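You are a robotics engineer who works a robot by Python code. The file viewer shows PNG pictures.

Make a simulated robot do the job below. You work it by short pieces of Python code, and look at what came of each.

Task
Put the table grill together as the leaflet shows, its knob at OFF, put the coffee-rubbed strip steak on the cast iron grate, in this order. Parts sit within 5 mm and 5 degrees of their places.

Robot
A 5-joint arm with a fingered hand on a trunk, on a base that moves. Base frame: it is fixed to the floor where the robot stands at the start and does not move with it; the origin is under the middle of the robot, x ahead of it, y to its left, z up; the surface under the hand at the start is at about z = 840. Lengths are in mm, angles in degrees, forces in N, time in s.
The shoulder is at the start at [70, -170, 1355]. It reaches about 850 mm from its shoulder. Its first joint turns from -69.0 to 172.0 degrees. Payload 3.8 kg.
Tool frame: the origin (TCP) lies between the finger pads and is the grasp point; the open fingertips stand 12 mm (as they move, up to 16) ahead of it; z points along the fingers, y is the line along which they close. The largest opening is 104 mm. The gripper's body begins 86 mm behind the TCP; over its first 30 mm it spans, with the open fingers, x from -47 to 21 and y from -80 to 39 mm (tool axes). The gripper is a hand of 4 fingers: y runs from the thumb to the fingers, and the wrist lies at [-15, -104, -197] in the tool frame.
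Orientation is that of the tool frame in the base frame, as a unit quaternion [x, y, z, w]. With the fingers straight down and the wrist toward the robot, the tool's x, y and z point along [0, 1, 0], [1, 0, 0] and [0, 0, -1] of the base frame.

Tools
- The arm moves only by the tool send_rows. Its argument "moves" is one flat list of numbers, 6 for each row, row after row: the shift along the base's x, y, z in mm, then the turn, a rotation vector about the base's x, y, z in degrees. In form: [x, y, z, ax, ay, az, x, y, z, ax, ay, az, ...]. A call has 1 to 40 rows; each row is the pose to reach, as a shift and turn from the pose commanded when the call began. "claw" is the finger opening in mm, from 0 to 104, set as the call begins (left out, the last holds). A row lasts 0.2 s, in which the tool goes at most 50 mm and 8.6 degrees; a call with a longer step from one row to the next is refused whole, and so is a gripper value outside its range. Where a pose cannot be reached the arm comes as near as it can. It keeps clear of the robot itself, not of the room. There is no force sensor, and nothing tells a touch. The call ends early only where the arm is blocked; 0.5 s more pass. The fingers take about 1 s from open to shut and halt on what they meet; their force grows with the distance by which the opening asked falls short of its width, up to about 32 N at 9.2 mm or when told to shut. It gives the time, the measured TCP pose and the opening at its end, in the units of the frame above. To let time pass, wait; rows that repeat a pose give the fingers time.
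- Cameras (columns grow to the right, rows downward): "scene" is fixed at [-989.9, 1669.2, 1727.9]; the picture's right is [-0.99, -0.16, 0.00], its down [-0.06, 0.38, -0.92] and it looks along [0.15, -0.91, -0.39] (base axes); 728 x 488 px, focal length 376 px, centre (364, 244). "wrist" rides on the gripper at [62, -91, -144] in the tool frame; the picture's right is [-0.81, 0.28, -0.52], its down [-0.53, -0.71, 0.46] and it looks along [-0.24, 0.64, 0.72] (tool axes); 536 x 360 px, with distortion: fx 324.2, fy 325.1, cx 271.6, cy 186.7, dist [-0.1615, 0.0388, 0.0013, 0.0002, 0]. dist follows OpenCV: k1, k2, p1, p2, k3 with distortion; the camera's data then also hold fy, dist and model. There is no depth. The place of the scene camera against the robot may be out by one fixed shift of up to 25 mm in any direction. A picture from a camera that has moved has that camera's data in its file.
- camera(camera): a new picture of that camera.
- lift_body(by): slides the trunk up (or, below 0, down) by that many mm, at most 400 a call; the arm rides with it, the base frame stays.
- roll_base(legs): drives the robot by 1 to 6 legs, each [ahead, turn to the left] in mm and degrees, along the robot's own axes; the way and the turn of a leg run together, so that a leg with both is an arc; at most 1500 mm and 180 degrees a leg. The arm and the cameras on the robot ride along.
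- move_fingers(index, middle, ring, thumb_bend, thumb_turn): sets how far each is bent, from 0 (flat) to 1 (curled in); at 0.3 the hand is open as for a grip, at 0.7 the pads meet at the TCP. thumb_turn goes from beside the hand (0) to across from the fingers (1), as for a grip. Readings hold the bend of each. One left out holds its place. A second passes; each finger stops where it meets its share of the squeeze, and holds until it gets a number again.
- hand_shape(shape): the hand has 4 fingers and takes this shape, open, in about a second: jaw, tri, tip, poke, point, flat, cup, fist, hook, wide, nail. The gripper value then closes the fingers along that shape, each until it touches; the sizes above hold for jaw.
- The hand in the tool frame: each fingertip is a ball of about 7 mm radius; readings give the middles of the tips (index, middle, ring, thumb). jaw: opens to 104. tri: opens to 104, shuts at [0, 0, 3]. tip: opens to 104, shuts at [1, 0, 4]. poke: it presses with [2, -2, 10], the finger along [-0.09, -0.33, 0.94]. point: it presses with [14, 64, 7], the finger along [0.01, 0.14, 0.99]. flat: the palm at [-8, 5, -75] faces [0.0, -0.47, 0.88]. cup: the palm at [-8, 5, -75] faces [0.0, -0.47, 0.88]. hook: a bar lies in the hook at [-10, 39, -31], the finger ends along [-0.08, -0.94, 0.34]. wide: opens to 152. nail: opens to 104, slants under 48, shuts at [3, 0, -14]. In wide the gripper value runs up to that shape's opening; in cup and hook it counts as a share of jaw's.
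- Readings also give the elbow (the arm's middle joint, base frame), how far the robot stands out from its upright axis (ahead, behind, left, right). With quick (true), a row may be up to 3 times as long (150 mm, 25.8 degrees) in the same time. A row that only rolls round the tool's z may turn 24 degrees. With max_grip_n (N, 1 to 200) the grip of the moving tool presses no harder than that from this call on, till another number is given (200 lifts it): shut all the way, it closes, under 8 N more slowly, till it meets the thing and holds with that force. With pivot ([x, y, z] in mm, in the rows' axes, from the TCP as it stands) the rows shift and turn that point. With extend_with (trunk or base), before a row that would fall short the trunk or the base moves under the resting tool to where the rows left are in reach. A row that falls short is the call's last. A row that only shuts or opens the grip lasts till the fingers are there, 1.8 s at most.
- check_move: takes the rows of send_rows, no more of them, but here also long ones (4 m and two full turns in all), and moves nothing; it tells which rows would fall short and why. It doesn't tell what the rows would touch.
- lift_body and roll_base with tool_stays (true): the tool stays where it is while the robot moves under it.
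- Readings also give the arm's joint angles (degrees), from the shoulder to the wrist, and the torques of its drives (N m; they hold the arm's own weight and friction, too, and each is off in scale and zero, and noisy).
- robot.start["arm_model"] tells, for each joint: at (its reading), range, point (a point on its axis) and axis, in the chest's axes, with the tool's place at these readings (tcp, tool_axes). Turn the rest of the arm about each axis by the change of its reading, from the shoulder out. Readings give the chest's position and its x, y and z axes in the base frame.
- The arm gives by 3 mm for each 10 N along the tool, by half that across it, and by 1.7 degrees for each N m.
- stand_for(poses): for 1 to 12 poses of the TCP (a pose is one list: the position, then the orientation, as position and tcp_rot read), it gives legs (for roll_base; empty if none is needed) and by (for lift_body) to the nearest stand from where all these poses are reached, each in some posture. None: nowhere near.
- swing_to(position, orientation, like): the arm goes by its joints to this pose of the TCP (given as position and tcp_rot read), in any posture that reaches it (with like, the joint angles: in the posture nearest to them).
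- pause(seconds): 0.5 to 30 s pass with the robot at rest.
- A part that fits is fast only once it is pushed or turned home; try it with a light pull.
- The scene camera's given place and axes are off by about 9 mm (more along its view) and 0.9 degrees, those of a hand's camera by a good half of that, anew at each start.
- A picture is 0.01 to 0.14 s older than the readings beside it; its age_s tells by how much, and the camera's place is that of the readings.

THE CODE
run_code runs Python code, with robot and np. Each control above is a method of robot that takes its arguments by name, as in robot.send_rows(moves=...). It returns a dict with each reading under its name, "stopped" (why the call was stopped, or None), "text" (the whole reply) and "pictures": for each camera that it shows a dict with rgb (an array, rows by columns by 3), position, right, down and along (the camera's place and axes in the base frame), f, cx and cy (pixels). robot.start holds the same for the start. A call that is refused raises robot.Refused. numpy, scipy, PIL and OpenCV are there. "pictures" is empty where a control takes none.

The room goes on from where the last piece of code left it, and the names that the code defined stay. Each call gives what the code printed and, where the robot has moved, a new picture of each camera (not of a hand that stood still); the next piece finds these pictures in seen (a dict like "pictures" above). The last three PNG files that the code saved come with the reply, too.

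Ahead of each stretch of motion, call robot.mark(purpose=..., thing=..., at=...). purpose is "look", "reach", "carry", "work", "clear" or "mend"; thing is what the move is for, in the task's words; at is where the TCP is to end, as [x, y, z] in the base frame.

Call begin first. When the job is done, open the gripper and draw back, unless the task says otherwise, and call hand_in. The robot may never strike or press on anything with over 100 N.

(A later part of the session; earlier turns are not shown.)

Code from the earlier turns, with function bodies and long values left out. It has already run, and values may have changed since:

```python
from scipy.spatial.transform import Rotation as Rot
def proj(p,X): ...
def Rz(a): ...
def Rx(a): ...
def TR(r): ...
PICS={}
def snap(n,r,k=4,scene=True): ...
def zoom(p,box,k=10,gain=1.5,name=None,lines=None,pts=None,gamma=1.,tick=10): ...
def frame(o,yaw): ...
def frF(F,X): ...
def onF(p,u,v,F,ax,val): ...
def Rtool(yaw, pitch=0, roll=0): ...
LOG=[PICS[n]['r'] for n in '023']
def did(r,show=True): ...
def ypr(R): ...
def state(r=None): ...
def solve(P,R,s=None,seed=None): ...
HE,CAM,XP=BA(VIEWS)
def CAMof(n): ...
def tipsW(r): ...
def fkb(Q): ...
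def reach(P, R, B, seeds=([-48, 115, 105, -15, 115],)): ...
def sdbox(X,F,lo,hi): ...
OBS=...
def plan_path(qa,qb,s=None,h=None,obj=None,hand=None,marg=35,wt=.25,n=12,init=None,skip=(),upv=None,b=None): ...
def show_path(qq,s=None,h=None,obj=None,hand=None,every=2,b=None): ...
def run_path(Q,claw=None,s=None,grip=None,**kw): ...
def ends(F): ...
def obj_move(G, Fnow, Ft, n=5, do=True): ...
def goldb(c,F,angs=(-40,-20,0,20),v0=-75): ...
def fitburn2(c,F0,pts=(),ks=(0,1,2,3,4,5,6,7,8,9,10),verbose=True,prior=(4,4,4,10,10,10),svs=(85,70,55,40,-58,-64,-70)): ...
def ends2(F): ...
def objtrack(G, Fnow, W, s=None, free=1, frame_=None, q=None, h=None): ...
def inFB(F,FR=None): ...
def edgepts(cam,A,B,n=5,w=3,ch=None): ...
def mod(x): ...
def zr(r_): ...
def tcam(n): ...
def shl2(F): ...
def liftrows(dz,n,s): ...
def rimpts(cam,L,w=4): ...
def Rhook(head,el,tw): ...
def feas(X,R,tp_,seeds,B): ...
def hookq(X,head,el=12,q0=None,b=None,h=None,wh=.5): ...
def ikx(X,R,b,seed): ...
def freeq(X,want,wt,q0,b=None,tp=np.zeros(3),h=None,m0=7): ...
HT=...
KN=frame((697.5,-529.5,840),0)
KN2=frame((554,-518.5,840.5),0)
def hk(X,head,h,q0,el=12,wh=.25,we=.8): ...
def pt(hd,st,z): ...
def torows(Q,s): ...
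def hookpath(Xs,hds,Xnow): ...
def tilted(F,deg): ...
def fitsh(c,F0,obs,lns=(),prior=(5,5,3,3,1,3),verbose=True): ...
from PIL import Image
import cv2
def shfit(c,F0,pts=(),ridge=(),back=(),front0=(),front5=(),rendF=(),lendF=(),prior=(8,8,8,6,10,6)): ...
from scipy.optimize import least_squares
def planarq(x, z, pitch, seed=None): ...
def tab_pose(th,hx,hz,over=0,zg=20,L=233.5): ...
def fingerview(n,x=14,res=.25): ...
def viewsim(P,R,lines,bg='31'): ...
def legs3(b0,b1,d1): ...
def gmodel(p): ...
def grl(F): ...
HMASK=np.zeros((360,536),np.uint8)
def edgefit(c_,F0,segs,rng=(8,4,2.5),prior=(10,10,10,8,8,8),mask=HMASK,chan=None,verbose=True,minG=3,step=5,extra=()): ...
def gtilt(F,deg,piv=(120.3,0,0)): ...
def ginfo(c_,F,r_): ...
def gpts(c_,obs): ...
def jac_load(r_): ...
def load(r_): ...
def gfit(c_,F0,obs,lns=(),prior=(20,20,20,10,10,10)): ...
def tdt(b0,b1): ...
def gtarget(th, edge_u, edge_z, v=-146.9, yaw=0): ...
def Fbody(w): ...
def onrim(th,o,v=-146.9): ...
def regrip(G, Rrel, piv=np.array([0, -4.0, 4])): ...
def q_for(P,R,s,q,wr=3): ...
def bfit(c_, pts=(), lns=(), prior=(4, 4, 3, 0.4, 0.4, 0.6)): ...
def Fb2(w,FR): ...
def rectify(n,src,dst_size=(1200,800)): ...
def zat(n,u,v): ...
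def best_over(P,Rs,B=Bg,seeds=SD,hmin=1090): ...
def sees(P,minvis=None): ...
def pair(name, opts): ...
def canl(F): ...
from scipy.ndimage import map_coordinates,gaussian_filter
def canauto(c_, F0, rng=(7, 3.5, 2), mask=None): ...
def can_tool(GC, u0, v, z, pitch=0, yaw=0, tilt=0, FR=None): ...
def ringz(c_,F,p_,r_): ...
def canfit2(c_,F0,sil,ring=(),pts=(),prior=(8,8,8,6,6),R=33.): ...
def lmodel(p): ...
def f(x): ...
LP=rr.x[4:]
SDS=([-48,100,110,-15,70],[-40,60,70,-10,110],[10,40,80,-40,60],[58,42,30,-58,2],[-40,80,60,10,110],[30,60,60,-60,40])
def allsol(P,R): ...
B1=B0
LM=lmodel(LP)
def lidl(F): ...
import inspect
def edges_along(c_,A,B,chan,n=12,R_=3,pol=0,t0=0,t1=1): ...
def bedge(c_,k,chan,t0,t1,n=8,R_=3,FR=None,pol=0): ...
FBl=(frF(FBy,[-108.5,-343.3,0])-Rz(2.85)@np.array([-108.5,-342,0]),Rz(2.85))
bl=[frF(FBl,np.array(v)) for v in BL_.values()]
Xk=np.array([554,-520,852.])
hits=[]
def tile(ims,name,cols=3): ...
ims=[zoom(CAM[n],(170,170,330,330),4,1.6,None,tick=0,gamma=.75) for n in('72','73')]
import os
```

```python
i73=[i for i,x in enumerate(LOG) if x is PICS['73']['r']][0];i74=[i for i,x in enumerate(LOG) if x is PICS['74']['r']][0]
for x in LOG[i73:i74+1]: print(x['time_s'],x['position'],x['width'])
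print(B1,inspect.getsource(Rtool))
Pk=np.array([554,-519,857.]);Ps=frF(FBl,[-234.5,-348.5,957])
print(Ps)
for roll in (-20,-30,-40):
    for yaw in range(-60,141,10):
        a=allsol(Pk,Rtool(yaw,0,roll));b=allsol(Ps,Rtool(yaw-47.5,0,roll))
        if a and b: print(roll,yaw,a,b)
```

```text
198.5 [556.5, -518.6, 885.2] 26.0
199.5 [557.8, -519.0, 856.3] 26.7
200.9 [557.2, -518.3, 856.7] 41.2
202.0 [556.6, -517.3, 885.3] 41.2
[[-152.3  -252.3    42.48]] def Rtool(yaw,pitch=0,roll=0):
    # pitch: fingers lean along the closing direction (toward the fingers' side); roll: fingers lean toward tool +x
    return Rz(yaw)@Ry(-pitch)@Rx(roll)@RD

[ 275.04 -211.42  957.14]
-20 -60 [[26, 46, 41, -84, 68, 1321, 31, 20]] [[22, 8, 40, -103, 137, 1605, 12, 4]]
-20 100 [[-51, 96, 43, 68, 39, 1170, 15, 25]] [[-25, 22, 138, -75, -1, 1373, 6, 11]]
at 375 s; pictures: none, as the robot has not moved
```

```python
print(SDS)
B1=np.array([state()['b']])
for roll in (0,-10,-20,-30):
    print('roll',roll)
    for yaw in range(-60,141,15):
        a=allsol(Pk,Rtool(yaw,0,roll));b=allsol(Ps,Rtool(yaw-47.5,0,roll))
        print(' ',yaw,a,'|',b)
```

```text
([-48, 100, 110, -15, 70], [-40, 60, 70, -10, 110], [10, 40, 80, -40, 60], [58, 42, 30, -58, 2], [-40, 80, 60, 10, 110], [30, 60, 60, -60, 40])
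roll 0
  -60 [[22, 40, 22, -47, 86, 1443, 20, 13]] | []
  -45 [[27, 40, 7, -27, 71, 1464, 5, 7]] | []
  -30 [] | []
  -15 [] | []
  0 [[-65, 98, 74, -8, 135, 1291, 1, 27]] | []
  15 [[-57, 92, 69, 5, 115, 1281, 9, 32]] | []
  30 [[-54, 91, 63, 20, 101, 1265, 12, 34]] | []
  45 [[-53, 93, 56, 36, 91, 1238, 13, 32]] | []
  60 [[-53, 96, 48, 53, 82, 1197, 13, 27]] | []
  75 [[-54, 100, 38, 71, 74, 1138, 12, 19]] | [[-26, 18, 117, -56, 28, 1487, 27, 7]]
  90 [] | []
  105 [] | [[-51, 108, 142, -42, 96, 1307, 2, 20]]
  120 [] | [[-52, 106, 135, -27, 82, 1323, 9, 26]]
  135 [] | [[-53, 109, 129, -13, 73, 1331, 13, 33]]
roll -10
  -60 [[24, 42, 30, -64, 78, 1399, 28, 18]] | []
  -45 [[21, 41, 27, -50, 68, 1433, 25, 14]] | []
  -30 [[24, 40, 14, -30, 55, 1462, 12, 8]] | []
  -15 [] | []
  0 [] | []
  15 [[-62, 97, 75, -9, 116, 1289, 4, 26]] | []
  30 [[-55, 91, 71, 4, 96, 1283, 11, 32]] | []
  45 [[-52, 90, 65, 19, 82, 1270, 14, 35]] | []
  60 [[-52, 91, 58, 35, 71, 1246, 14, 33]] | []
  75 [[-53, 95, 50, 52, 63, 1208, 13, 29]] | []
  90 [[-54, 99, 41, 70, 55, 1154, 12, 22]] | [[-26, 17, 118, -56, 9, 1482, 26, 7]]
  105 [[-54, 106, 24, 95, 49, 1050, 12, 6]] | []
  120 [] | [[-50, 107, 143, -43, 78, 1299, 1, 19]]
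  135 [] | [[-51, 105, 137, -27, 63, 1320, 7, 25]]
roll -20
  -60 [[25, 46, 41, -84, 68, 1321, 31, 20]] | [[22, 8, 40, -103, 137, 1604, 12, 4]]
  -45 [[19, 44, 42, -71, 62, 1369, 40, 20]] | []
  -30 [[14, 43, 42, -57, 55, 1408, 40, 16]] | []
  -15 [[13, 41, 35, -39, 44, 1445, 33, 11]] | []
  0 [] | []
  15 [] | []
  30 [[-56, 92, 78, -11, 90, 1288, 10, 24]] | []
  45 [[-50, 86, 72, 4, 72, 1288, 16, 31]] | []
  60 [[-49, 86, 65, 20, 60, 1277, 17, 36]] | []
  75 [[-49, 88, 58, 37, 51, 1250, 17, 34]] | []
  90 [[-50, 92, 50, 55, 43, 1209, 16, 29]] | []
  105 [[-52, 98, 40, 74, 37, 1149, 14, 22]] | [[-27, 16, 120, -52, -9, 1473, 24, 5]]
  120 [] | []
  135 [] | []
roll -30
  -60 [] | []
  -45 [[20, 50, 58, -94, 52, 1261, 21, 20]] | []
  -30 [[12, 47, 59, -78, 49, 1322, 37, 24]] | []
  -15 [[5, 46, 59, -63, 43, 1364, 52, 21]] | []
  0 [[0, 45, 57, -47, 36, 1399, 55, 16]] | []
  15 [[3, 42, 42, -24, 23, 1450, 40, 7]] | []
  30 [[-55, 92, 84, -26, 84, 1281, 11, 16]] | []
  45 [[-44, 80, 78, -10, 58, 1298, 22, 21]] | []
  60 [[-42, 78, 70, 8, 45, 1300, 24, 30]] | []
  75 [[-44, 80, 63, 26, 37, 1281, 22, 37]] | []
  90 [[-46, 85, 55, 45, 31, 1245, 20, 34]] | []
  105 [[-47, 90, 46, 64, 26, 1192, 19, 28]] | []
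  120 [[-49, 97, 34, 87, 21, 1107, 17, 17]] | []
  135 [] | []
at 375 s; pictures: none, as the robot has not moved
```

```python
SD2=list(SDS)+[[-21,21,130,-75,33],[-53,101,39,67,78],[0,10,110,-70,60],[-50,108,135,-27,82],[-35,60,140,-60,60],[20,45,50,-80,60]]
def scanR(P,Rs,b=None):
    b=B1 if b is None else b;N=len(Rs);return reach(P,np.array(Rs),np.repeat(np.atleast_2d(b),N,0),seeds=SD2)
G_=[(y,p,ro) for y in range(-70,141,5) for p in (-20,-10,0,10,20) for ro in (10,0,-10,-20,-30,-40)]
A_=scanR(Pk,[Rtool(*g) for g in G_]);B_=scanR(Ps,[Rtool(g[0]-47.5,g[1],g[2]) for g in G_])
res=[(min(A_[2][i],B_[2][i]),i) for i in range(len(G_)) if A_[2][i]>3 and B_[2][i]>3 and A_[1][i]<1490 and B_[1][i]<1490]
for m_,i in sorted(res,reverse=True)[:45]: print(G_[i],A_[0][i].round(),A_[1][i].round(),round(A_[3][i]*100),'|',B_[0][i].round(),B_[1][i].round(),round(B_[3][i]*100),round(m_))
```

```text
(105, 0, -20) [-52.  98.  40.  74.  37.] 1149.0 22 | [-27.  16. 120. -52.  -9.] 1473.0 5 14
(60, 0, 10) [-52. 101.  34.  75.  93.] 1110.0 16 | [-28.  24. 126. -63.  51.] 1437.0 10 14
(90, 0, -10) [-54.  99.  41.  70.  55.] 1154.0 22 | [-26.  17. 118. -56.   9.] 1482.0 7 12
(75, 0, 0) [-54. 100.  38.  71.  74.] 1138.0 19 | [-26.  18. 117. -56.  28.] 1487.0 7 12
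(70, 0, 0) [-54.  99.  42.  65.  76.] 1160.0 23 | [-25.  23. 132. -74.  36.] 1407.0 12 12
(120, -10, -30) [-55.  96.  46.  66.  13.] 1190.0 26 | [-25.  14. 123. -60. -32.] 1457.0 6 11
(130, -10, -40) [-51.  94.  40.  77.  -0.] 1155.0 24 | [-30.  17. 134. -60. -42.] 1395.0 7 10
(85, 0, -10) [-53.  97.  44.  64.  57.] 1175.0 25 | [-24.  21. 134. -76.  17.] 1394.0 11 10
(135, -20, -40) [-56.  94.  47.  65. -11.] 1201.0 28 | [-25.  14. 136. -74. -55.] 1384.0 7 8
(100, -10, -20) [-58.  98.  52.  53.  37.] 1220.0 29 | [-18.  16. 132. -85.  -9.] 1398.0 9 8
(105, -10, -20) [-59.  99.  49.  58.  33.] 1209.0 28 | [-21.  14. 118. -66. -15.] 1481.0 7 7
(55, 0, 10) [-52.  99.  38.  67.  95.] 1140.0 20 | [-26.  27. 137. -78.  58.] 1376.0 14 7
(125, -20, -30) [-61.  98.  53.  53.   5.] 1231.0 30 | [-19.  12. 129. -79. -43.] 1422.0 7 5
(100, 0, -20) [-51.  96.  44.  68.  39.] 1172.0 25 | [-25.  22. 139. -75.  -1.] 1371.0 11 5
(45, -10, 10) [-61. 102.  43.  57. 106.] 1178.0 23 | [-22.  19. 119. -73.  60.] 1473.0 10 5
(40, -10, 10) [-61. 101.  45.  52. 110.] 1193.0 25 | [-21.  21. 129. -85.  65.] 1422.0 11 5
(35, -10, 10) [-61. 101.  48.  47. 113.] 1206.0 27 | [-18.  22. 136. -97.  70.] 1378.0 11 5
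(75, -10, -10) [-61. 101.  53.  44.  66.] 1230.0 29 | [-13.  18. 134. -97.  19.] 1379.0 9 5
(80, -10, -10) [-61. 101.  51.  49.  62.] 1221.0 28 | [-17.  17. 126. -84.  14.] 1431.0 9 5
(80, 10, 0) [-43. 103.  21.  96.  77.] 1003.0 1 | [-32.  34. 140. -63.  40.] 1360.0 11 4
(115, 0, -30) [-48.  95.  39.  78.  22.] 1141.0 22 | [-29.  23. 140. -66. -16.] 1365.0 10 4
(70, -10, -10) [-61. 100.  55.  40.  70.] 1237.0 30 | [  -7.   19.  140. -111.   22.] 1331.0 8 4
(60, -10, 0) [-62. 103.  48.  50.  87.] 1207.0 26 | [-19.  18. 120. -79.  39.] 1462.0 10 4
(55, -10, 0) [-62. 102.  50.  46.  91.] 1217.0 28 | [-17.  19. 129. -91.  44.] 1414.0 10 4
(50, -10, 0) [-62. 102.  52.  42.  95.] 1226.0 29 | [ -13.   20.  135. -102.   48.] 1372.0 10 4
(115, -10, -30) [-55.  95.  49.  60.  16.] 1206.0 28 | [-20.  17. 141. -84. -26.] 1357.0 9 3
(70, -10, 10) [-61. 110.  20.  90.  91.] 1052.0 3 | [-63. 130. 139. -51. 154.] 1332.0 19 3
(65, 0, 0) [-53.  97.  45.  59.  79.] 1180.0 25 | [-21.  25. 141. -88.  40.] 1354.0 12 3
at 375 s; pictures: none, as the robot has not moved
```

```python
s=state()
Rk=Rtool(70,0,0);xk,e=solve([554,-519,859.2],Rk,s,seed=np.array([-54,99,42,65,76,1160.]));print(xk,e)
OBS['plate']=lambda X:np.maximum(np.linalg.norm(X[...,:2]-[374,-437],axis=-1)-138,X[...,2]-878)
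OBS['handle']=lambda X:sdbox(X,(frF(FBl,[-108.5,-342,0]),FBl[1]),(-26,-9,900),(26,9,960))
HT2=HT.copy()
hh=s['h']+28
Q,cst=plan_path(s['q'],xk[:5],s,h=hh,hand=HT,wt=.2,marg=30)
show_path(Q,s,h=hh,hand=HT,every=1)
show_path([xk[:5],xk[:5]],s,h=xk[5],hand=HT)
p,m,pts,axs=fkb(xk[None,:5]);print('elbow/wrist',pts[0]@Rz(s['b'][2]).T+[s['b'][0],s['b'][1],xk[5]])
```

```text
[ -53.79   98.95   40.86   65.41   76.81 1157.47] 8.39400479452718e-13
0 [-43.1 107.8 119.5 -10.3  58.5] [ 400.03 -198.2   985.25] [ 93.08   2.67 -20.6 ] {'table': 105, 'body': 23, 'plate': 95, 'handle': 23}
1 [-41.56 108.5  113.01  -3.75  59.66] [ 436.74 -202.14  996.64] [ 92.81   3.6  -21.34] {'table': 116, 'body': 34, 'tab': 149, 'plate': 106, 'handle': 34}
2 [-41.38 108.45 106.46   3.11  61.09] [ 464.83 -214.59 1000.04] [ 91.91   4.23 -20.32] {'table': 119, 'body': 37, 'plate': 109, 'handle': 51}
3 [-41.95 107.96  99.9   10.09  62.65] [ 487.15 -233.03  999.17] [ 90.64   4.65 -18.34] {'table': 118, 'body': 38, 'leaf': 139, 'plate': 108, 'handle': 69}
4 [-42.95 107.23  93.35  17.08  64.26] [ 505.27 -255.98  996.57] [ 89.1    4.87 -15.88] {'table': 115, 'body': 38, 'leaf': 124, 'plate': 105, 'handle': 87}
5 [-44.17 106.37  86.8   23.97  65.88] [ 520.08 -282.46  993.87] [ 87.36   4.89 -13.25] {'table': 112, 'body': 37, 'leaf': 113, 'plate': 102, 'handle': 104}
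6 [-45.49 105.43  80.27  30.7   67.5 ] [ 532.09 -311.75  992.05] [ 85.44   4.72 -10.63] {'table': 110, 'body': 53, 'leaf': 110, 'plate': 100, 'handle': 123}
7 [-46.87 104.42  73.74  37.23  69.1 ] [ 541.56 -343.27  991.71] [83.33  4.37 -8.13] {'table': 110, 'body': 80, 'leaf': 120, 'plate': 100, 'handle': 147}
8 [-48.26 103.38  67.21  43.5   70.69] [ 548.67 -376.57  993.13] [81.04  3.84 -5.83] {'table': 112, 'body': 108, 'leaf': 133, 'plate': 102}
9 [-49.64 102.29  60.67  49.49  72.26] [ 553.5  -411.25  996.47] [78.55  3.13 -3.79] {'table': 115, 'body': 137, 'plate': 105}
10 [-51.01 101.19  54.11  55.17  73.82] [ 556.14 -446.97 1001.78] [75.87  2.23 -2.09] {'table': 121, 'plate': 111}
11 [-52.39 100.06  47.51  60.49  75.34] [ 556.65 -483.47 1009.06] [72.98  1.14 -0.78] {'table': 129, 'plate': 119}
12 [-53.79  98.95  40.86  65.41  76.81] [ 555.13 -520.5  1018.28] [69.89 -0.17  0.05] {'table': 139, 'plate': 129}
0 [-53.79  98.95  40.86  65.41  76.81] [ 555.13 -520.5   857.35] [69.89 -0.17  0.05] {'table': -21, 'plate': 51}
1 [-53.79  98.95  40.86  65.41  76.81] [ 555.13 -520.5   857.35] [69.89 -0.17  0.05] {'table': -21, 'plate': 51}
elbow/wrist [[ -32.64 -279.9  1157.57]
 [  14.1  -330.93 1157.57]
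 [ 284.97 -537.67 1164.9 ]
 [ 533.69 -623.15 1054.88]
 [ 545.02 -592.25 1010.84]]
at 375 s; pictures: none, as the robot has not moved
```

```python
robot.mark(purpose='clear',thing='red lid',at=[400,-198,987])
r=did(robot.send_rows(moves=[0,0,0,0,0,0],claw=56,max_grip_n=200))
r=did(robot.lift_body(by=29));s=state()
snap('130',r,scene=False);c=CAMof('130')
Fl0=(frF(FBl,[-108.5,-342,942.7]),FBl[1]@Rz(90))
zoom(c,(0,0,400,360),3,1.3,'a.png',tick=50)
zoom(c,(0,0,400,360),3,1.3,'b.png',tick=50,lines=lidl(Fl0)+bl)
```

```text
None t 376.9 P [401.7, -197.3, 957.9] w 48.9 q [-43.1, 107.6, 119.5, -10.2, 58.3] base [-153.3, -250.8, 42.5] h 1291.5 ypr [93.1, 2.7, -20.5]
None t 378.0 P [401.9, -196.8, 985.2] w 57.1 q [-43.2, 107.6, 119.4, -10.2, 58.3] base [-153.3, -250.8, 42.5] h 1318.3 ypr [93.0, 2.6, -20.5]
at 378 s; pictures: scene, wrist, a.png, b.png
```

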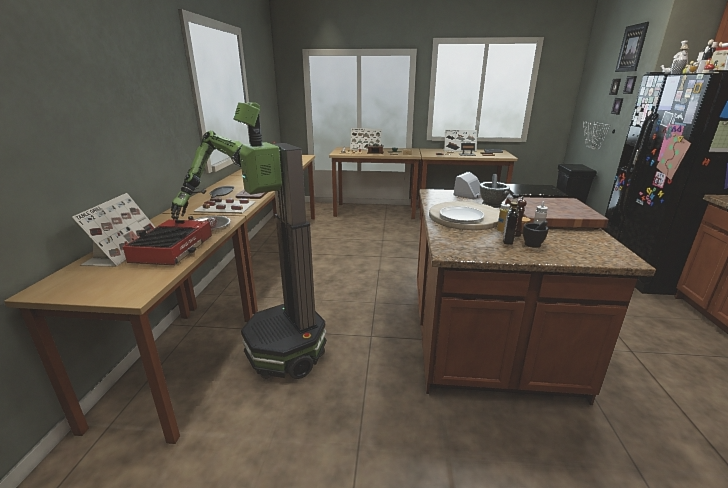

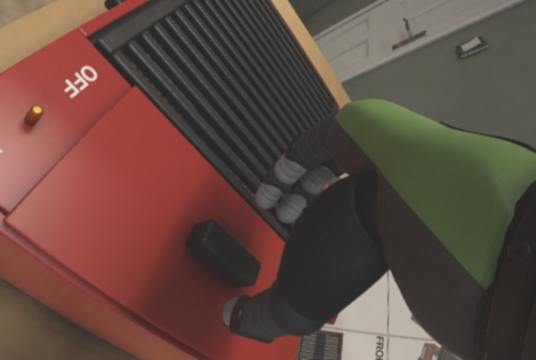

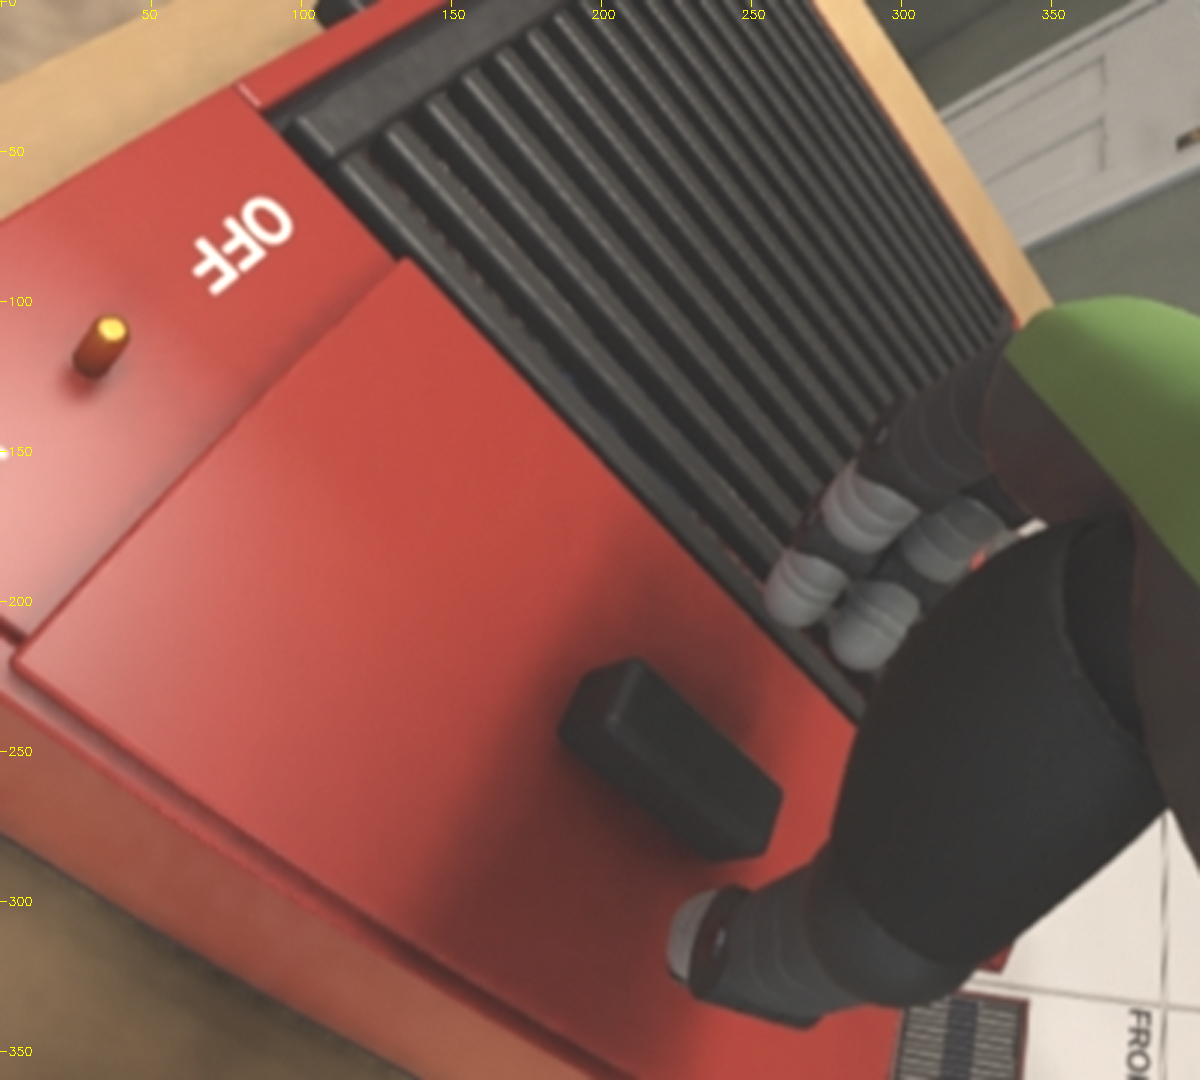

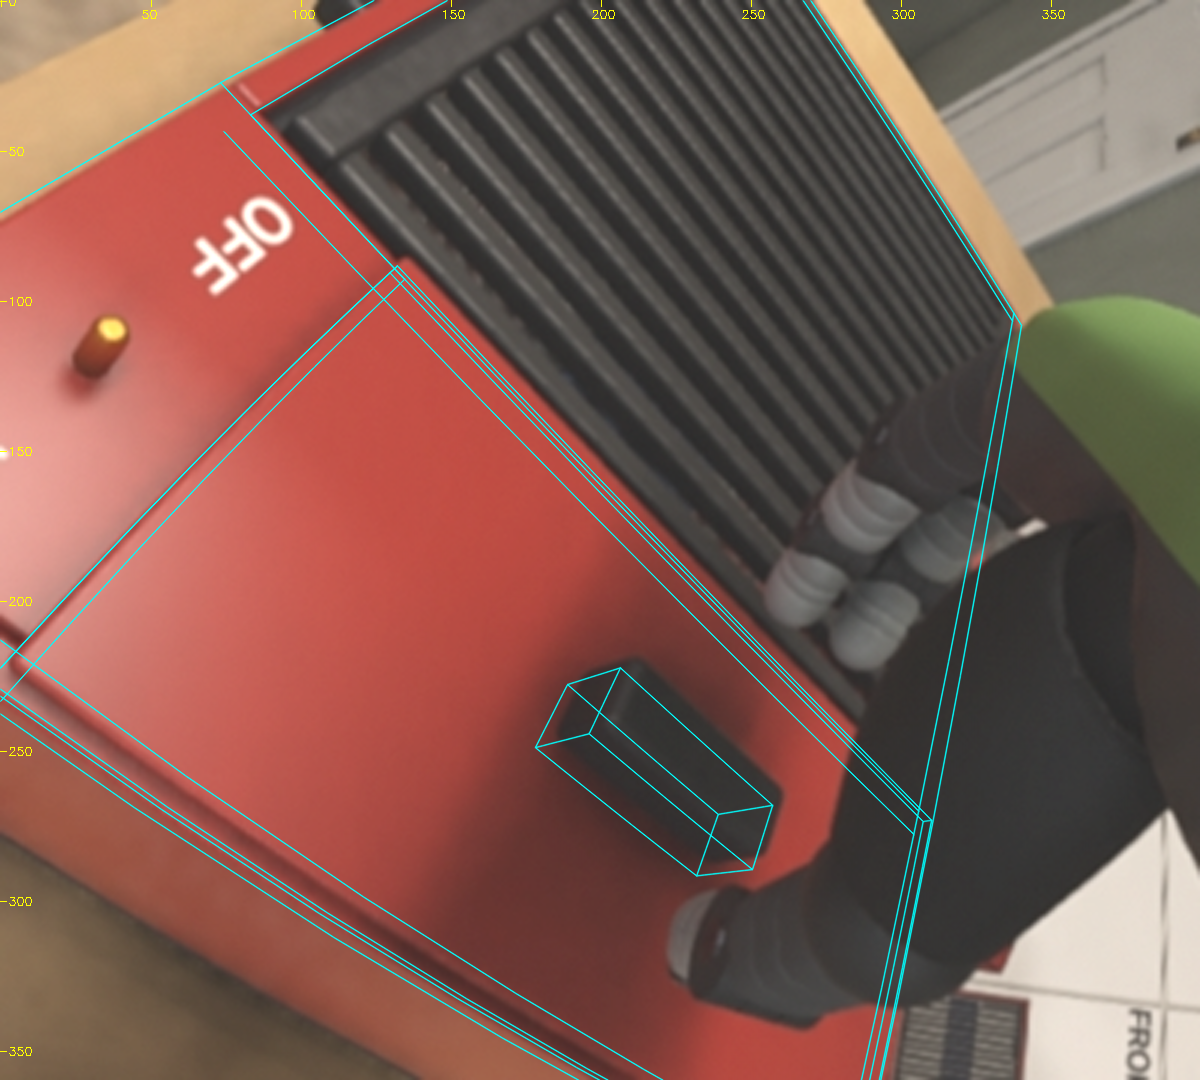

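```python
Ls=[]
Ls+=bedge(c,'Fo',(0,1,0),.73,.87,6,R_=6,FR=FBl)
Ls+=bedge(c,'Fi',(1,0,0),.85,.98,5,R_=5,FR=FBl)
Ls+=bedge(c,'Di',(1,0,0),.02,.14,4,R_=6,FR=FBl)
Ls+=bedge(c,'Ro',(0,1,0),.2,.56,8,R_=7,FR=FBl)
Ls+=bedge(c,'Lo',(0,1,0),.4,.95,6,R_=4,FR=FBl)
zoom(c,(0,170,150,320),7,1.5,'a.png',tick=10,gamma=.8)
zoom(c,(100,260,310,360),6,1.8,'b.png',tick=10,gamma=.9)
zoom(c,(60,10,200,150),7,1.3,'c.png',tick=10)
```

```text
Fo [[-258.8, -290.9], [-258.8, -302.1], [-258.9, -313.2], [-258.9, -324.3], [-258.9, -335.5]]
Fi [[-251.6, -243.2], [-251.5, -252.5], [-251.6, -261.8], [-251.6, -271.1], [-251.5, -280.4]]
Di [[-247.3, -284.2], [-237.5, -284.2], [-227.7, -284.2], [-217.9, -284.2]]
Ro [[-194.8, -395.6], [-181.3, -396.1], [-141.0, -396.5], [-127.6, -396.4], [-114.2, -396.4]]
Lo [[-155.7, 2.1], [-127.0, 2.1], [-98.5, 1.3], [-69.8, 1.3], [-41.2, 1.1], [-12.5, 1.3]]
at 378 s; pictures: a.png, b.png, c.png
```

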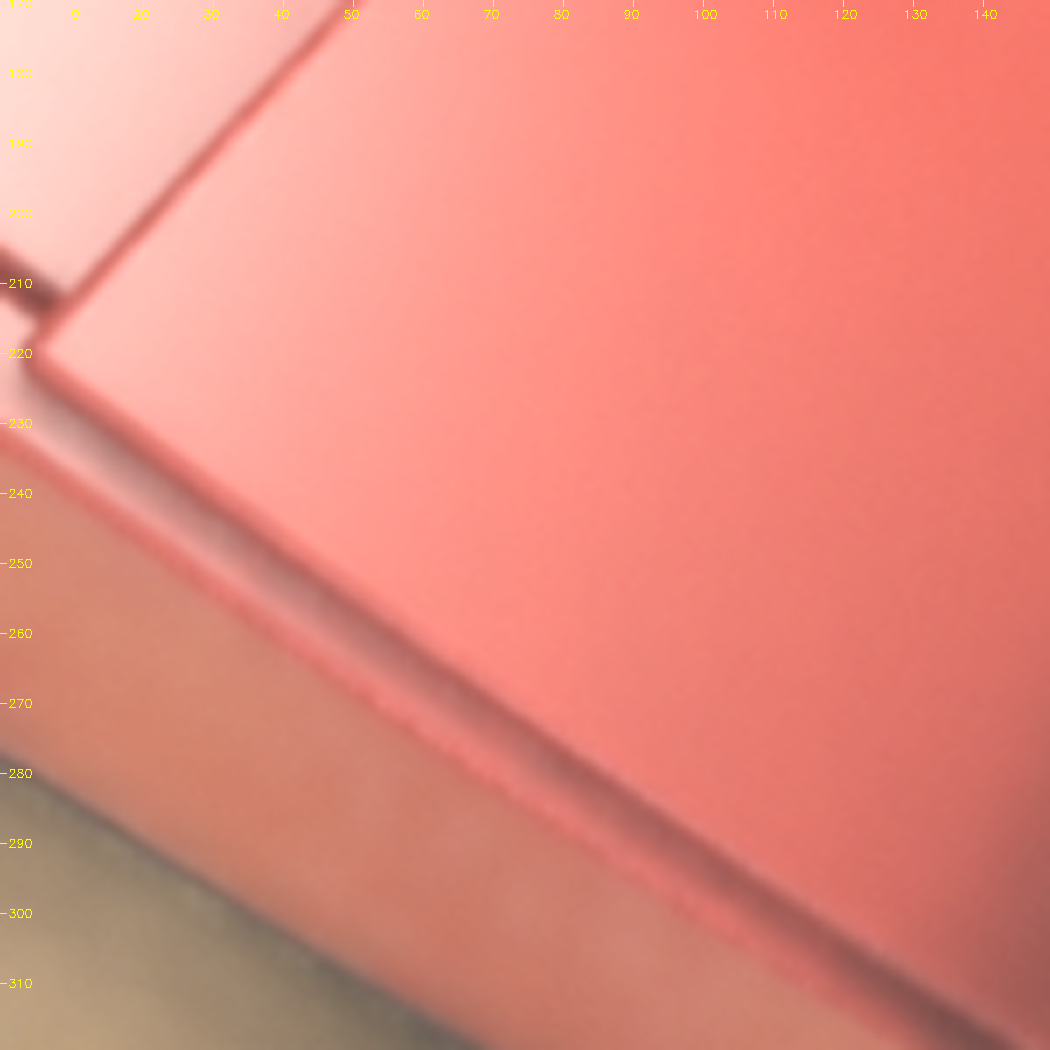

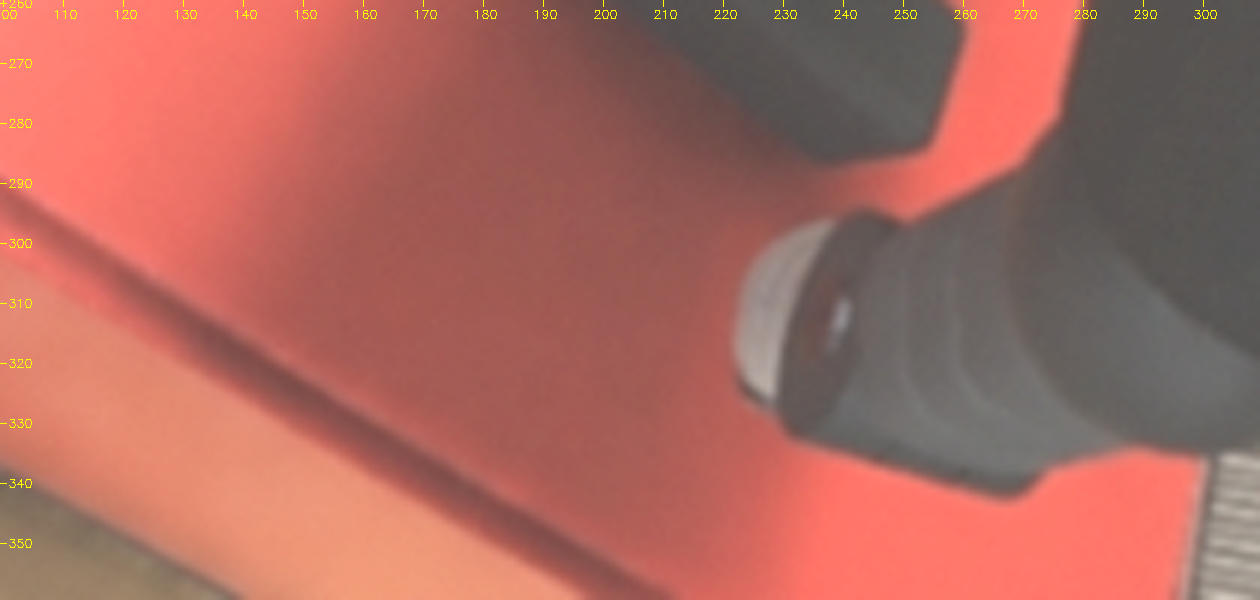

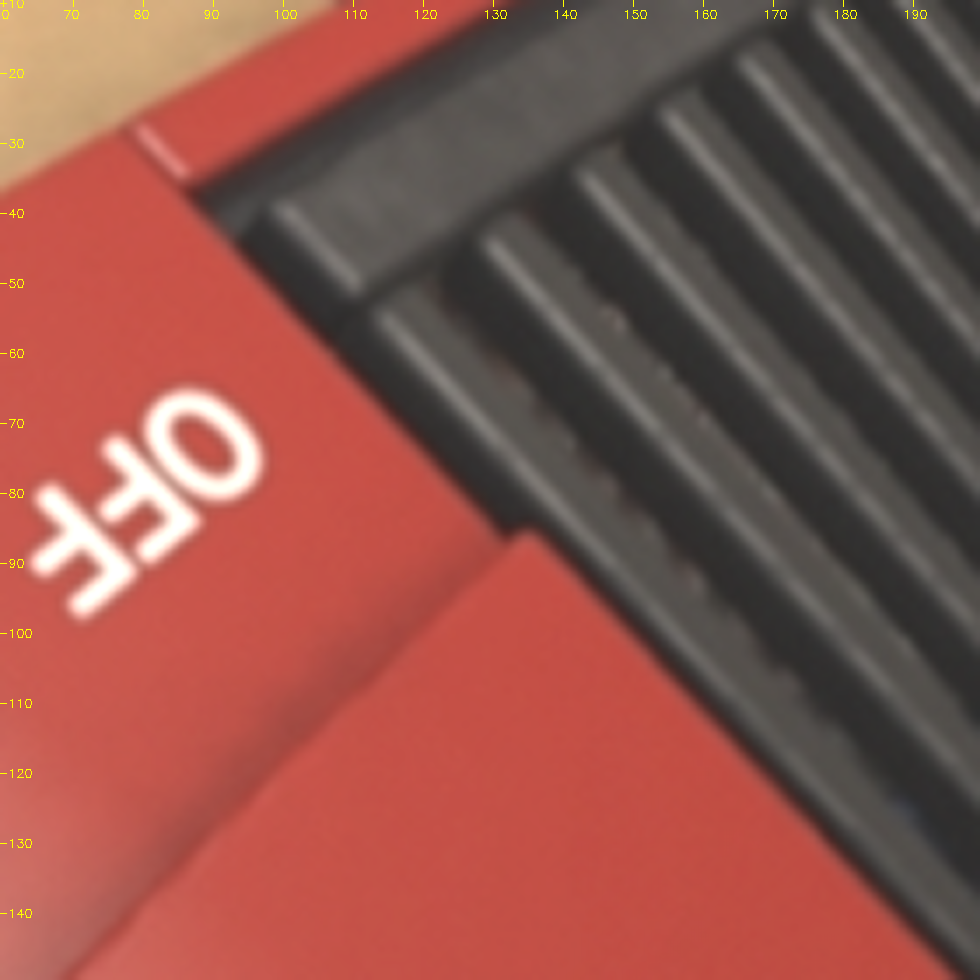

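```python
FBp=(frF(FBl,[0.8,1.6,0]),FBl[1])
Fl1=(frF(FBp,[-108.5,-340,942.7]),FBp[1]@Rz(90))
segR=((-LP[0],-LP[1],-.5),(-LP[0],LP[1],-.5),0)
def ledge(c_,F,A,B,chan,t0,t1,n=8,R_=3,pol=0):
    A_,B_=frF(F,np.array([A,B],float));E=edges_along(c_,A_,B_,chan,n,R_,pol,t0,t1);return E
for nm,cc,FBq in (('129',CAM['129'],(frF(FBl,[0.1,1.1,0]),FBl[1])),('130',c,FBp)):
    F_=(frF(FBq,[-108.5,-341,942.7]),FBq[1]@Rz(90));print(nm)
    for lab,A,B,ch,t0,t1,pol in (('left',LM['BL'],LM['BR'],(1,0,0),.03,.55,0),('front',LM['FL'],LM['BL'],(0,1,0),.05,.5,1),('front',LM['FL'],LM['BL'],(0,1,0),.05,.5,-1),('right',LM['FR'],LM['FL'],(0,1,0),.4,.98,1),('right',LM['FR'],LM['FL'],(0,1,0),.4,.98,-1),('back',LM['BR'],LM['FR'],(1,-1,0),.3,.9,0)):
        E=ledge(cc,F_,A,B,ch,t0,t1,8,5,pol);print(lab,pol,np.array([onF(cc,u,v,FBq,2,942.7)[:2] for u,v in E]).round(1).tolist())
zoom(c,(170,200,280,300),9,2.2,'a.png',tick=10,gamma=.9,lines=lidl(Fl1))
zoom(c,(170,200,280,300),9,2.2,'b.png',tick=10,gamma=.9)
```

```text
129
left 0 [[-205.8, -287.9], [-190.5, -287.8], [-175.1, -287.7], [-159.8, -287.8], [-144.5, -287.7], [-129.2, -287.7], [-113.8, -287.6]]
front 1 [[-213.1, -389.6], [-213.2, -382.7], [-213.2, -375.7], [-213.3, -368.8], [-213.4, -361.8], [-213.5, -354.9], [-213.7, -347.9], [-213.9, -341.0]]
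front -1 [[-212.0, -389.7], [-212.0, -382.7], [-212.1, -375.8], [-212.1, -368.8], [-212.2, -361.9], [-212.4, -354.9], [-212.5, -347.9], [-212.6, -341.0]]
right 1 [[-105.2, -395.9], [-122.3, -395.8], [-139.4, -396.0], [-156.4, -395.5], [-173.6, -395.5], [-190.7, -394.6]]
right -1 [[-105.6, -397.2], [-122.6, -397.3], [-156.6, -396.6], [-173.6, -396.5], [-190.7, -396.4], [-207.8, -395.7]]
back 0 [[-3.6, -318.7], [-4.0, -328.2], [-3.7, -337.4], [-3.4, -346.6], [-3.1, -355.9]]
130
left 0 [[-205.7, -285.5], [-190.3, -285.5], [-174.8, -285.5], [-159.4, -285.4], [-144.0, -285.5], [-128.5, -285.5], [-113.1, -285.5], [-97.6, -285.4]]
front 1 [[-212.9, -389.6], [-212.9, -382.7], [-212.9, -375.7], [-213.0, -368.8], [-213.0, -361.8], [-213.1, -354.9], [-213.1, -347.9], [-213.3, -340.9]]
front -1 [[-211.7, -389.7], [-211.7, -382.8], [-211.7, -375.8], [-211.7, -368.8], [-211.7, -361.9], [-211.8, -354.9], [-211.9, -348.0], [-212.0, -341.0]]
right 1 [[-87.4, -393.2], [-156.5, -396.9], [-173.6, -396.7], [-190.7, -395.6], [-207.8, -395.4]]
right -1 [[-87.8, -394.9], [-104.9, -394.9], [-122.1, -394.9], [-139.2, -394.7], [-156.3, -394.5], [-173.5, -394.2], [-190.7, -393.9], [-208.0, -393.4]]
back 0 [[-7.5, -320.3], [-9.8, -330.3], [-2.2, -346.3], [-2.0, -355.6]]
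at 378 s; pictures: a.png, b.png
```

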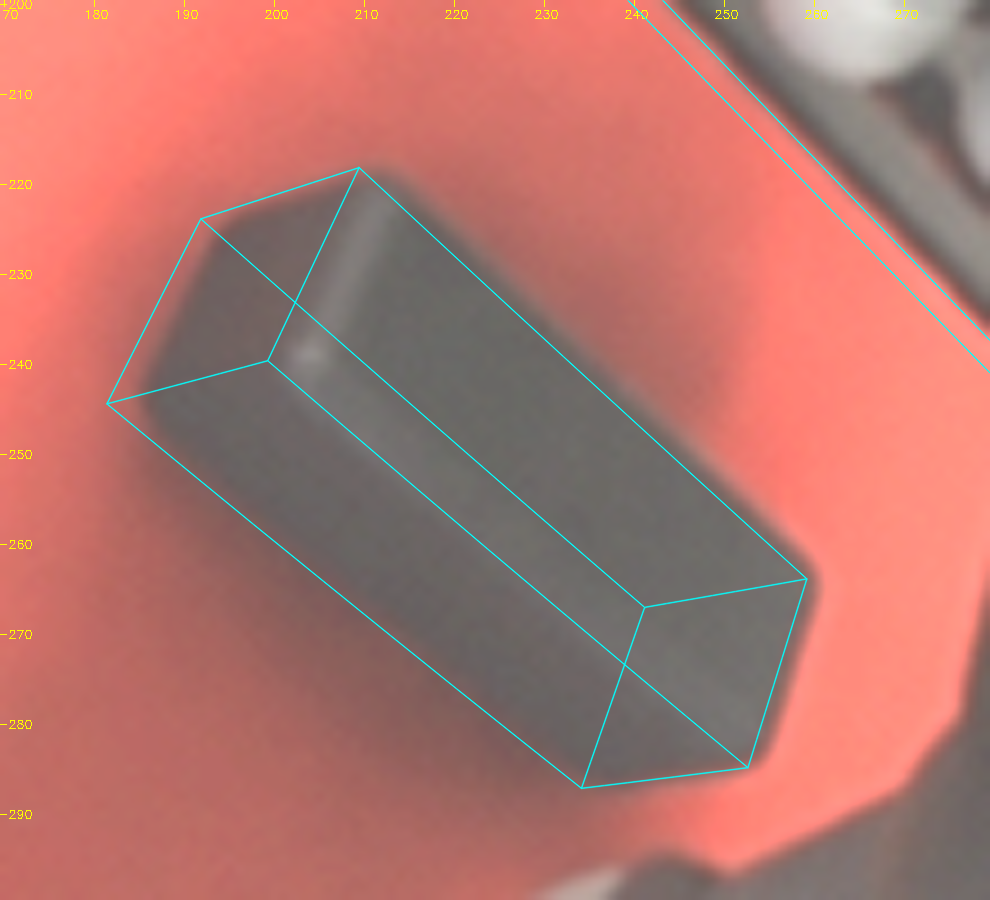

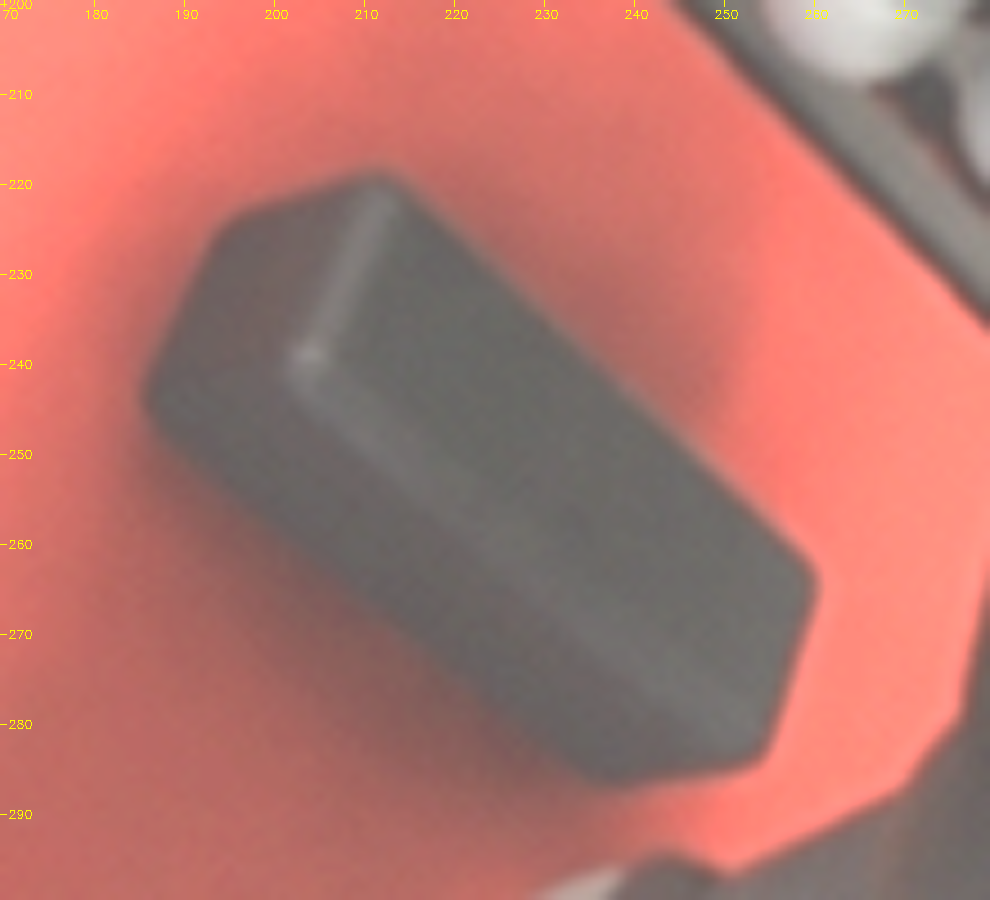

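```python
s=state()
Q,cst=plan_path(s['q'],xk[:5],s,hand=HT,wt=.2,marg=30)
robot.mark(purpose='reach',thing='knob',at=[554,-519,859])
r=run_path(Q,s=s,claw=56,step=42,astep=7,jstep=11)
s=state();r=did(robot.lift_body(by=float(xk[5]+42-s['h'])));s=state()
snap('131',r,scene=False);c=CAMof('131')
def circ(F,rad,z,n=48): t=np.linspace(0,2*np.pi,n+1);return frF(F,np.c_[rad*np.cos(t),rad*np.sin(t),np.full(n+1,z)])
def knobl(F): return [circ(F,16.2,0),circ(F,15.2,22),frF(F,[[0,0,22],[15,0,22]])]
FK=frame([554,-519,840.5],140)
uv=proj(c,FK[0])[0].astype(int);print(uv)
zoom(c,(uv[0]-50,uv[1]-55,uv[0]+70,uv[1]+45),9,1.7,'a.png',gamma=.75,lines=knobl(FK))
```

```text
None t 380.9 P [556.5, -518.0, 1019.0] w 57.1 q [-53.6, 98.9, 40.7, 65.9, 76.8] base [-153.3, -250.8, 42.5] h 1318.5 ypr [70.0, 0.2, 0.4]
12 rows; joint miss [ 0.19 -0.05 -0.16  0.49 -0.01] tips [[9.3, 35.1, 3.7], [-8.4, 34.5, 3.8], [-24.8, -6.9, -55.5], [1.0, -36.9, 3.1]]
None t 382.8 P [556.6, -517.2, 901.6] w 57.1 q [-53.7, 98.9, 40.8, 65.6, 76.8] base [-153.3, -250.8, 42.5] h 1200.7 ypr [70.0, 0.1, 0.1]
[217 277]
at 383 s; pictures: scene, wrist, a.png
```

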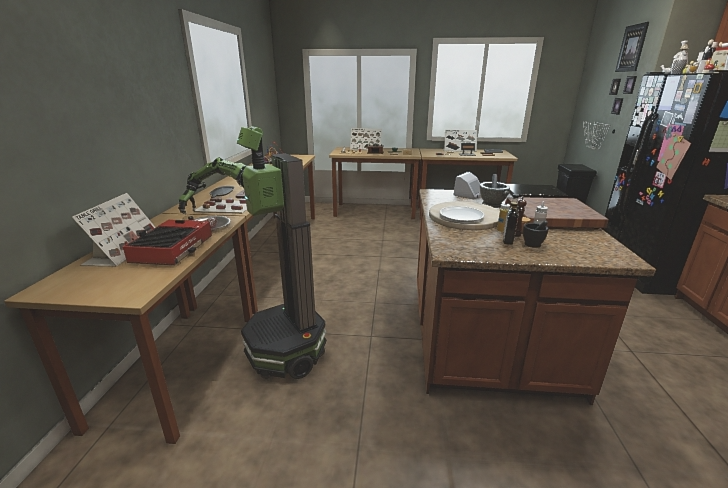

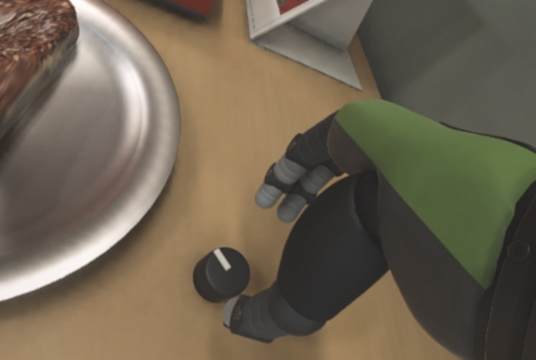

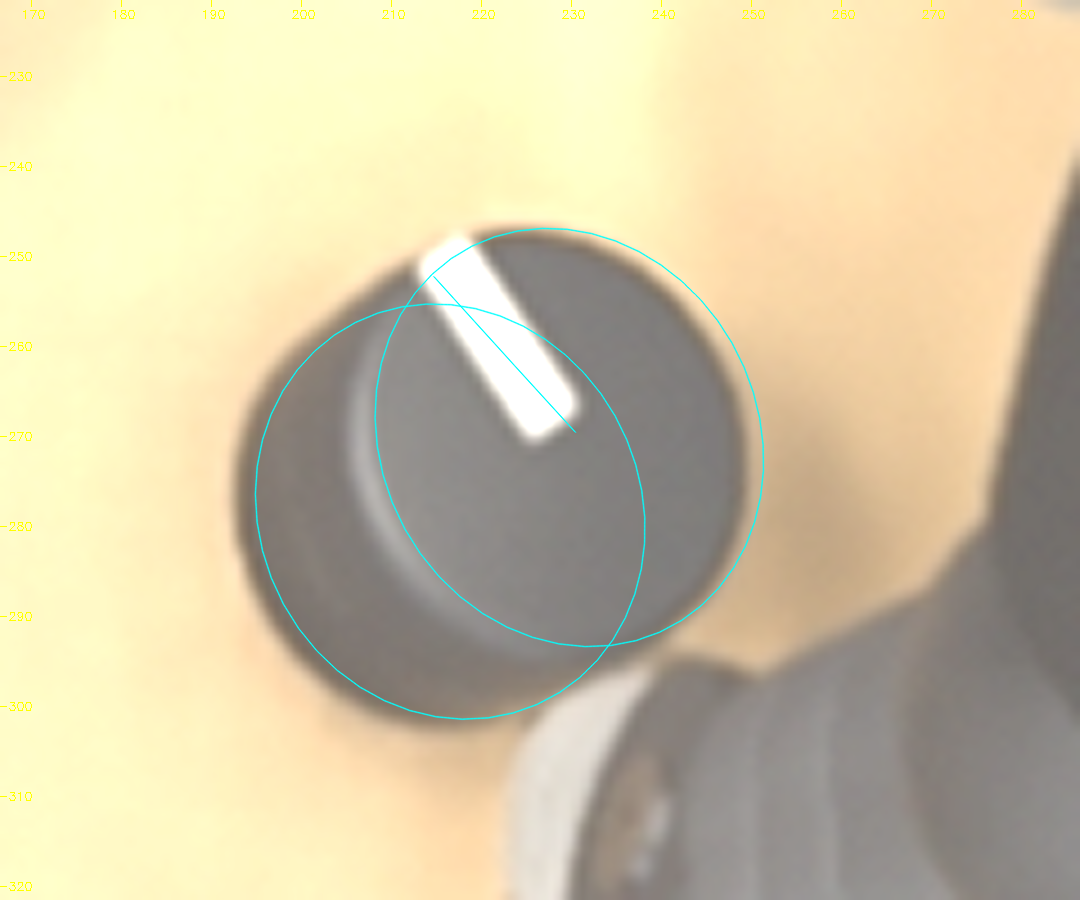

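```python
from scipy.spatial import ConvexHull
KD=[16.2,15.2,22.]
def ksil(c_,F,kd=None):
    kd=kd or KD;X=np.vstack([circ(F,kd[0],0.3,120)[:-1],circ(F,kd[0],10.5,120)[:-1],circ(F,kd[1],kd[2]-.6,120)[:-1]]);U=proj(c_,X);return U[ConvexHull(U).vertices]
def polyd(Pg,E):
    A=Pg;B=np.roll(Pg,-1,0);d=B-A;n=np.c_[d[:,1],-d[:,0]];n/=np.linalg.norm(n,axis=1)[:,None]
    return np.einsum('ekj,kj->ek',E[:,None]-A[None],n).max(1)
def kedges(c_,F,angs,R_=5,chan=(1,.5,0),minG=4):
    Pg=ksil(c_,F);m=Pg.mean(0);g=gaussian_filter(c_['rgb'].astype(float)@np.array(chan,float),.6);out=[]
    for a in np.radians(angs):
        d=np.array([np.cos(a),np.sin(a)]);rr=np.arange(5,60,.1);r0=rr[np.argmin(np.abs(polyd(Pg,m+rr[:,None]*d)))]
        ss=np.arange(r0-R_,r0+R_,.25);pr=map_coordinates(g,(m+ss[:,None]*d)[:,::-1].T,order=1);gr=np.gradient(pr,.25);i=np.argmax(gr)
        if gr[i]<minG or i in(0,len(ss)-1): continue
        w_=np.maximum(0,gr-gr[i]*.6)*(np.abs(ss-ss[i])<1.6);out.append(m+d*(w_@ss/w_.sum()))
    return np.array(out)
def kfit(c_,F,E,prior=(10,10,.01,.01,.01),kd=None):
    def mk(x): return (F[0]+x[:3],Rot.from_rotvec(np.radians([x[3],x[4],0])).as_matrix()@F[1])
    r_=least_squares(lambda x:np.r_[polyd(ksil(c_,mk(x),kd),E)/.3,x/np.array(prior)],np.zeros(5),loss='soft_l1',diff_step=None,x_scale=1);print('knob',mk(r_.x)[0],'tilt',r_.x[3:],'rms px',np.sqrt(np.mean(r_.fun[:-5]**2))*.3,len(E));return mk(r_.x)
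def pointer(c_,F,z=22.2,thr=.5,rmax=17.5):
    k=.1;g=np.arange(-18,18,k);U,V=np.meshgrid(g,g);X=frF(F,np.c_[U.ravel(),V.ravel(),np.full(U.size,z)]);uv=proj(c_,X)
    im=map_coordinates(c_['rgb'][:,:,2].astype(float),uv[:,::-1].T,order=1).reshape(U.shape)
    from scipy.ndimage import label
    ins=np.hypot(U,V)<13;hi=np.percentile(im[ins],99);lo=np.median(im[ins]);M=(im>lo+thr*(hi-lo))&(np.hypot(U,V)<rmax);L,n=label(M);j=np.bincount(L[ins&M]).argmax();M=L==j
    P_=np.c_[U[M],V[M]];m=P_.mean(0);w_,v_=np.linalg.eigh(np.cov(P_.T));d=v_[:,1]*np.sign(v_[:,1]@m)
    print('pointer: centroid',m,'az',np.degrees(np.arctan2(m[1],m[0])).round(1),'axis',np.degrees(np.arctan2(d[1],d[0])).round(1),'len,wid',np.sqrt(12*w_[::-1]));return im,M
angs=[a for a in range(0,360,6) if not(40<a<92 or 240<a<272)]
E=kedges(c,FK,angs);F1=kfit(c,FK,E);F2=kfit(c,FK,E,prior=(10,10,10,.01,.01))
im,M=pointer(c,F1)
cc=CAM['74'];E74=kedges(cc,frame(KN2[0],140),[a for a in range(0,360,6) if not(290<a<345)],R_=6);F74=kfit(cc,frame(KN2[0],140),E74);kfit(cc,F74,E74,prior=(10,10,10,.01,.01));pointer(cc,F74)
zoom(c,(uv[0]-50,uv[1]-55,uv[0]+70,uv[1]+45),9,1.2,'a.png',gamma=.75,lines=knobl(F1))
```

```text
knob [ 552.42 -519.36  840.5 ] tilt [-0.  0.] rms px 0.7492758824374705 46
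knob [ 550.63 -521.08  845.25] tilt [0. 0.] rms px 0.20069197677897732 46
pointer: centroid [ 7.82 -1.73] az -12.5 axis -10.0 len,wid [14.53  4.51]
knob [ 553.39 -519.14  840.5 ] tilt [ 0. -0.] rms px 0.6480355441592998 50
knob [ 551.78 -517.66  842.59] tilt [0. 0.] rms px 0.4238049773074313 50
pointer: centroid [ 7.58 -1.56] az -11.6 axis -9.2 len,wid [15.46  4.31]
at 383 s; pictures: a.png
```

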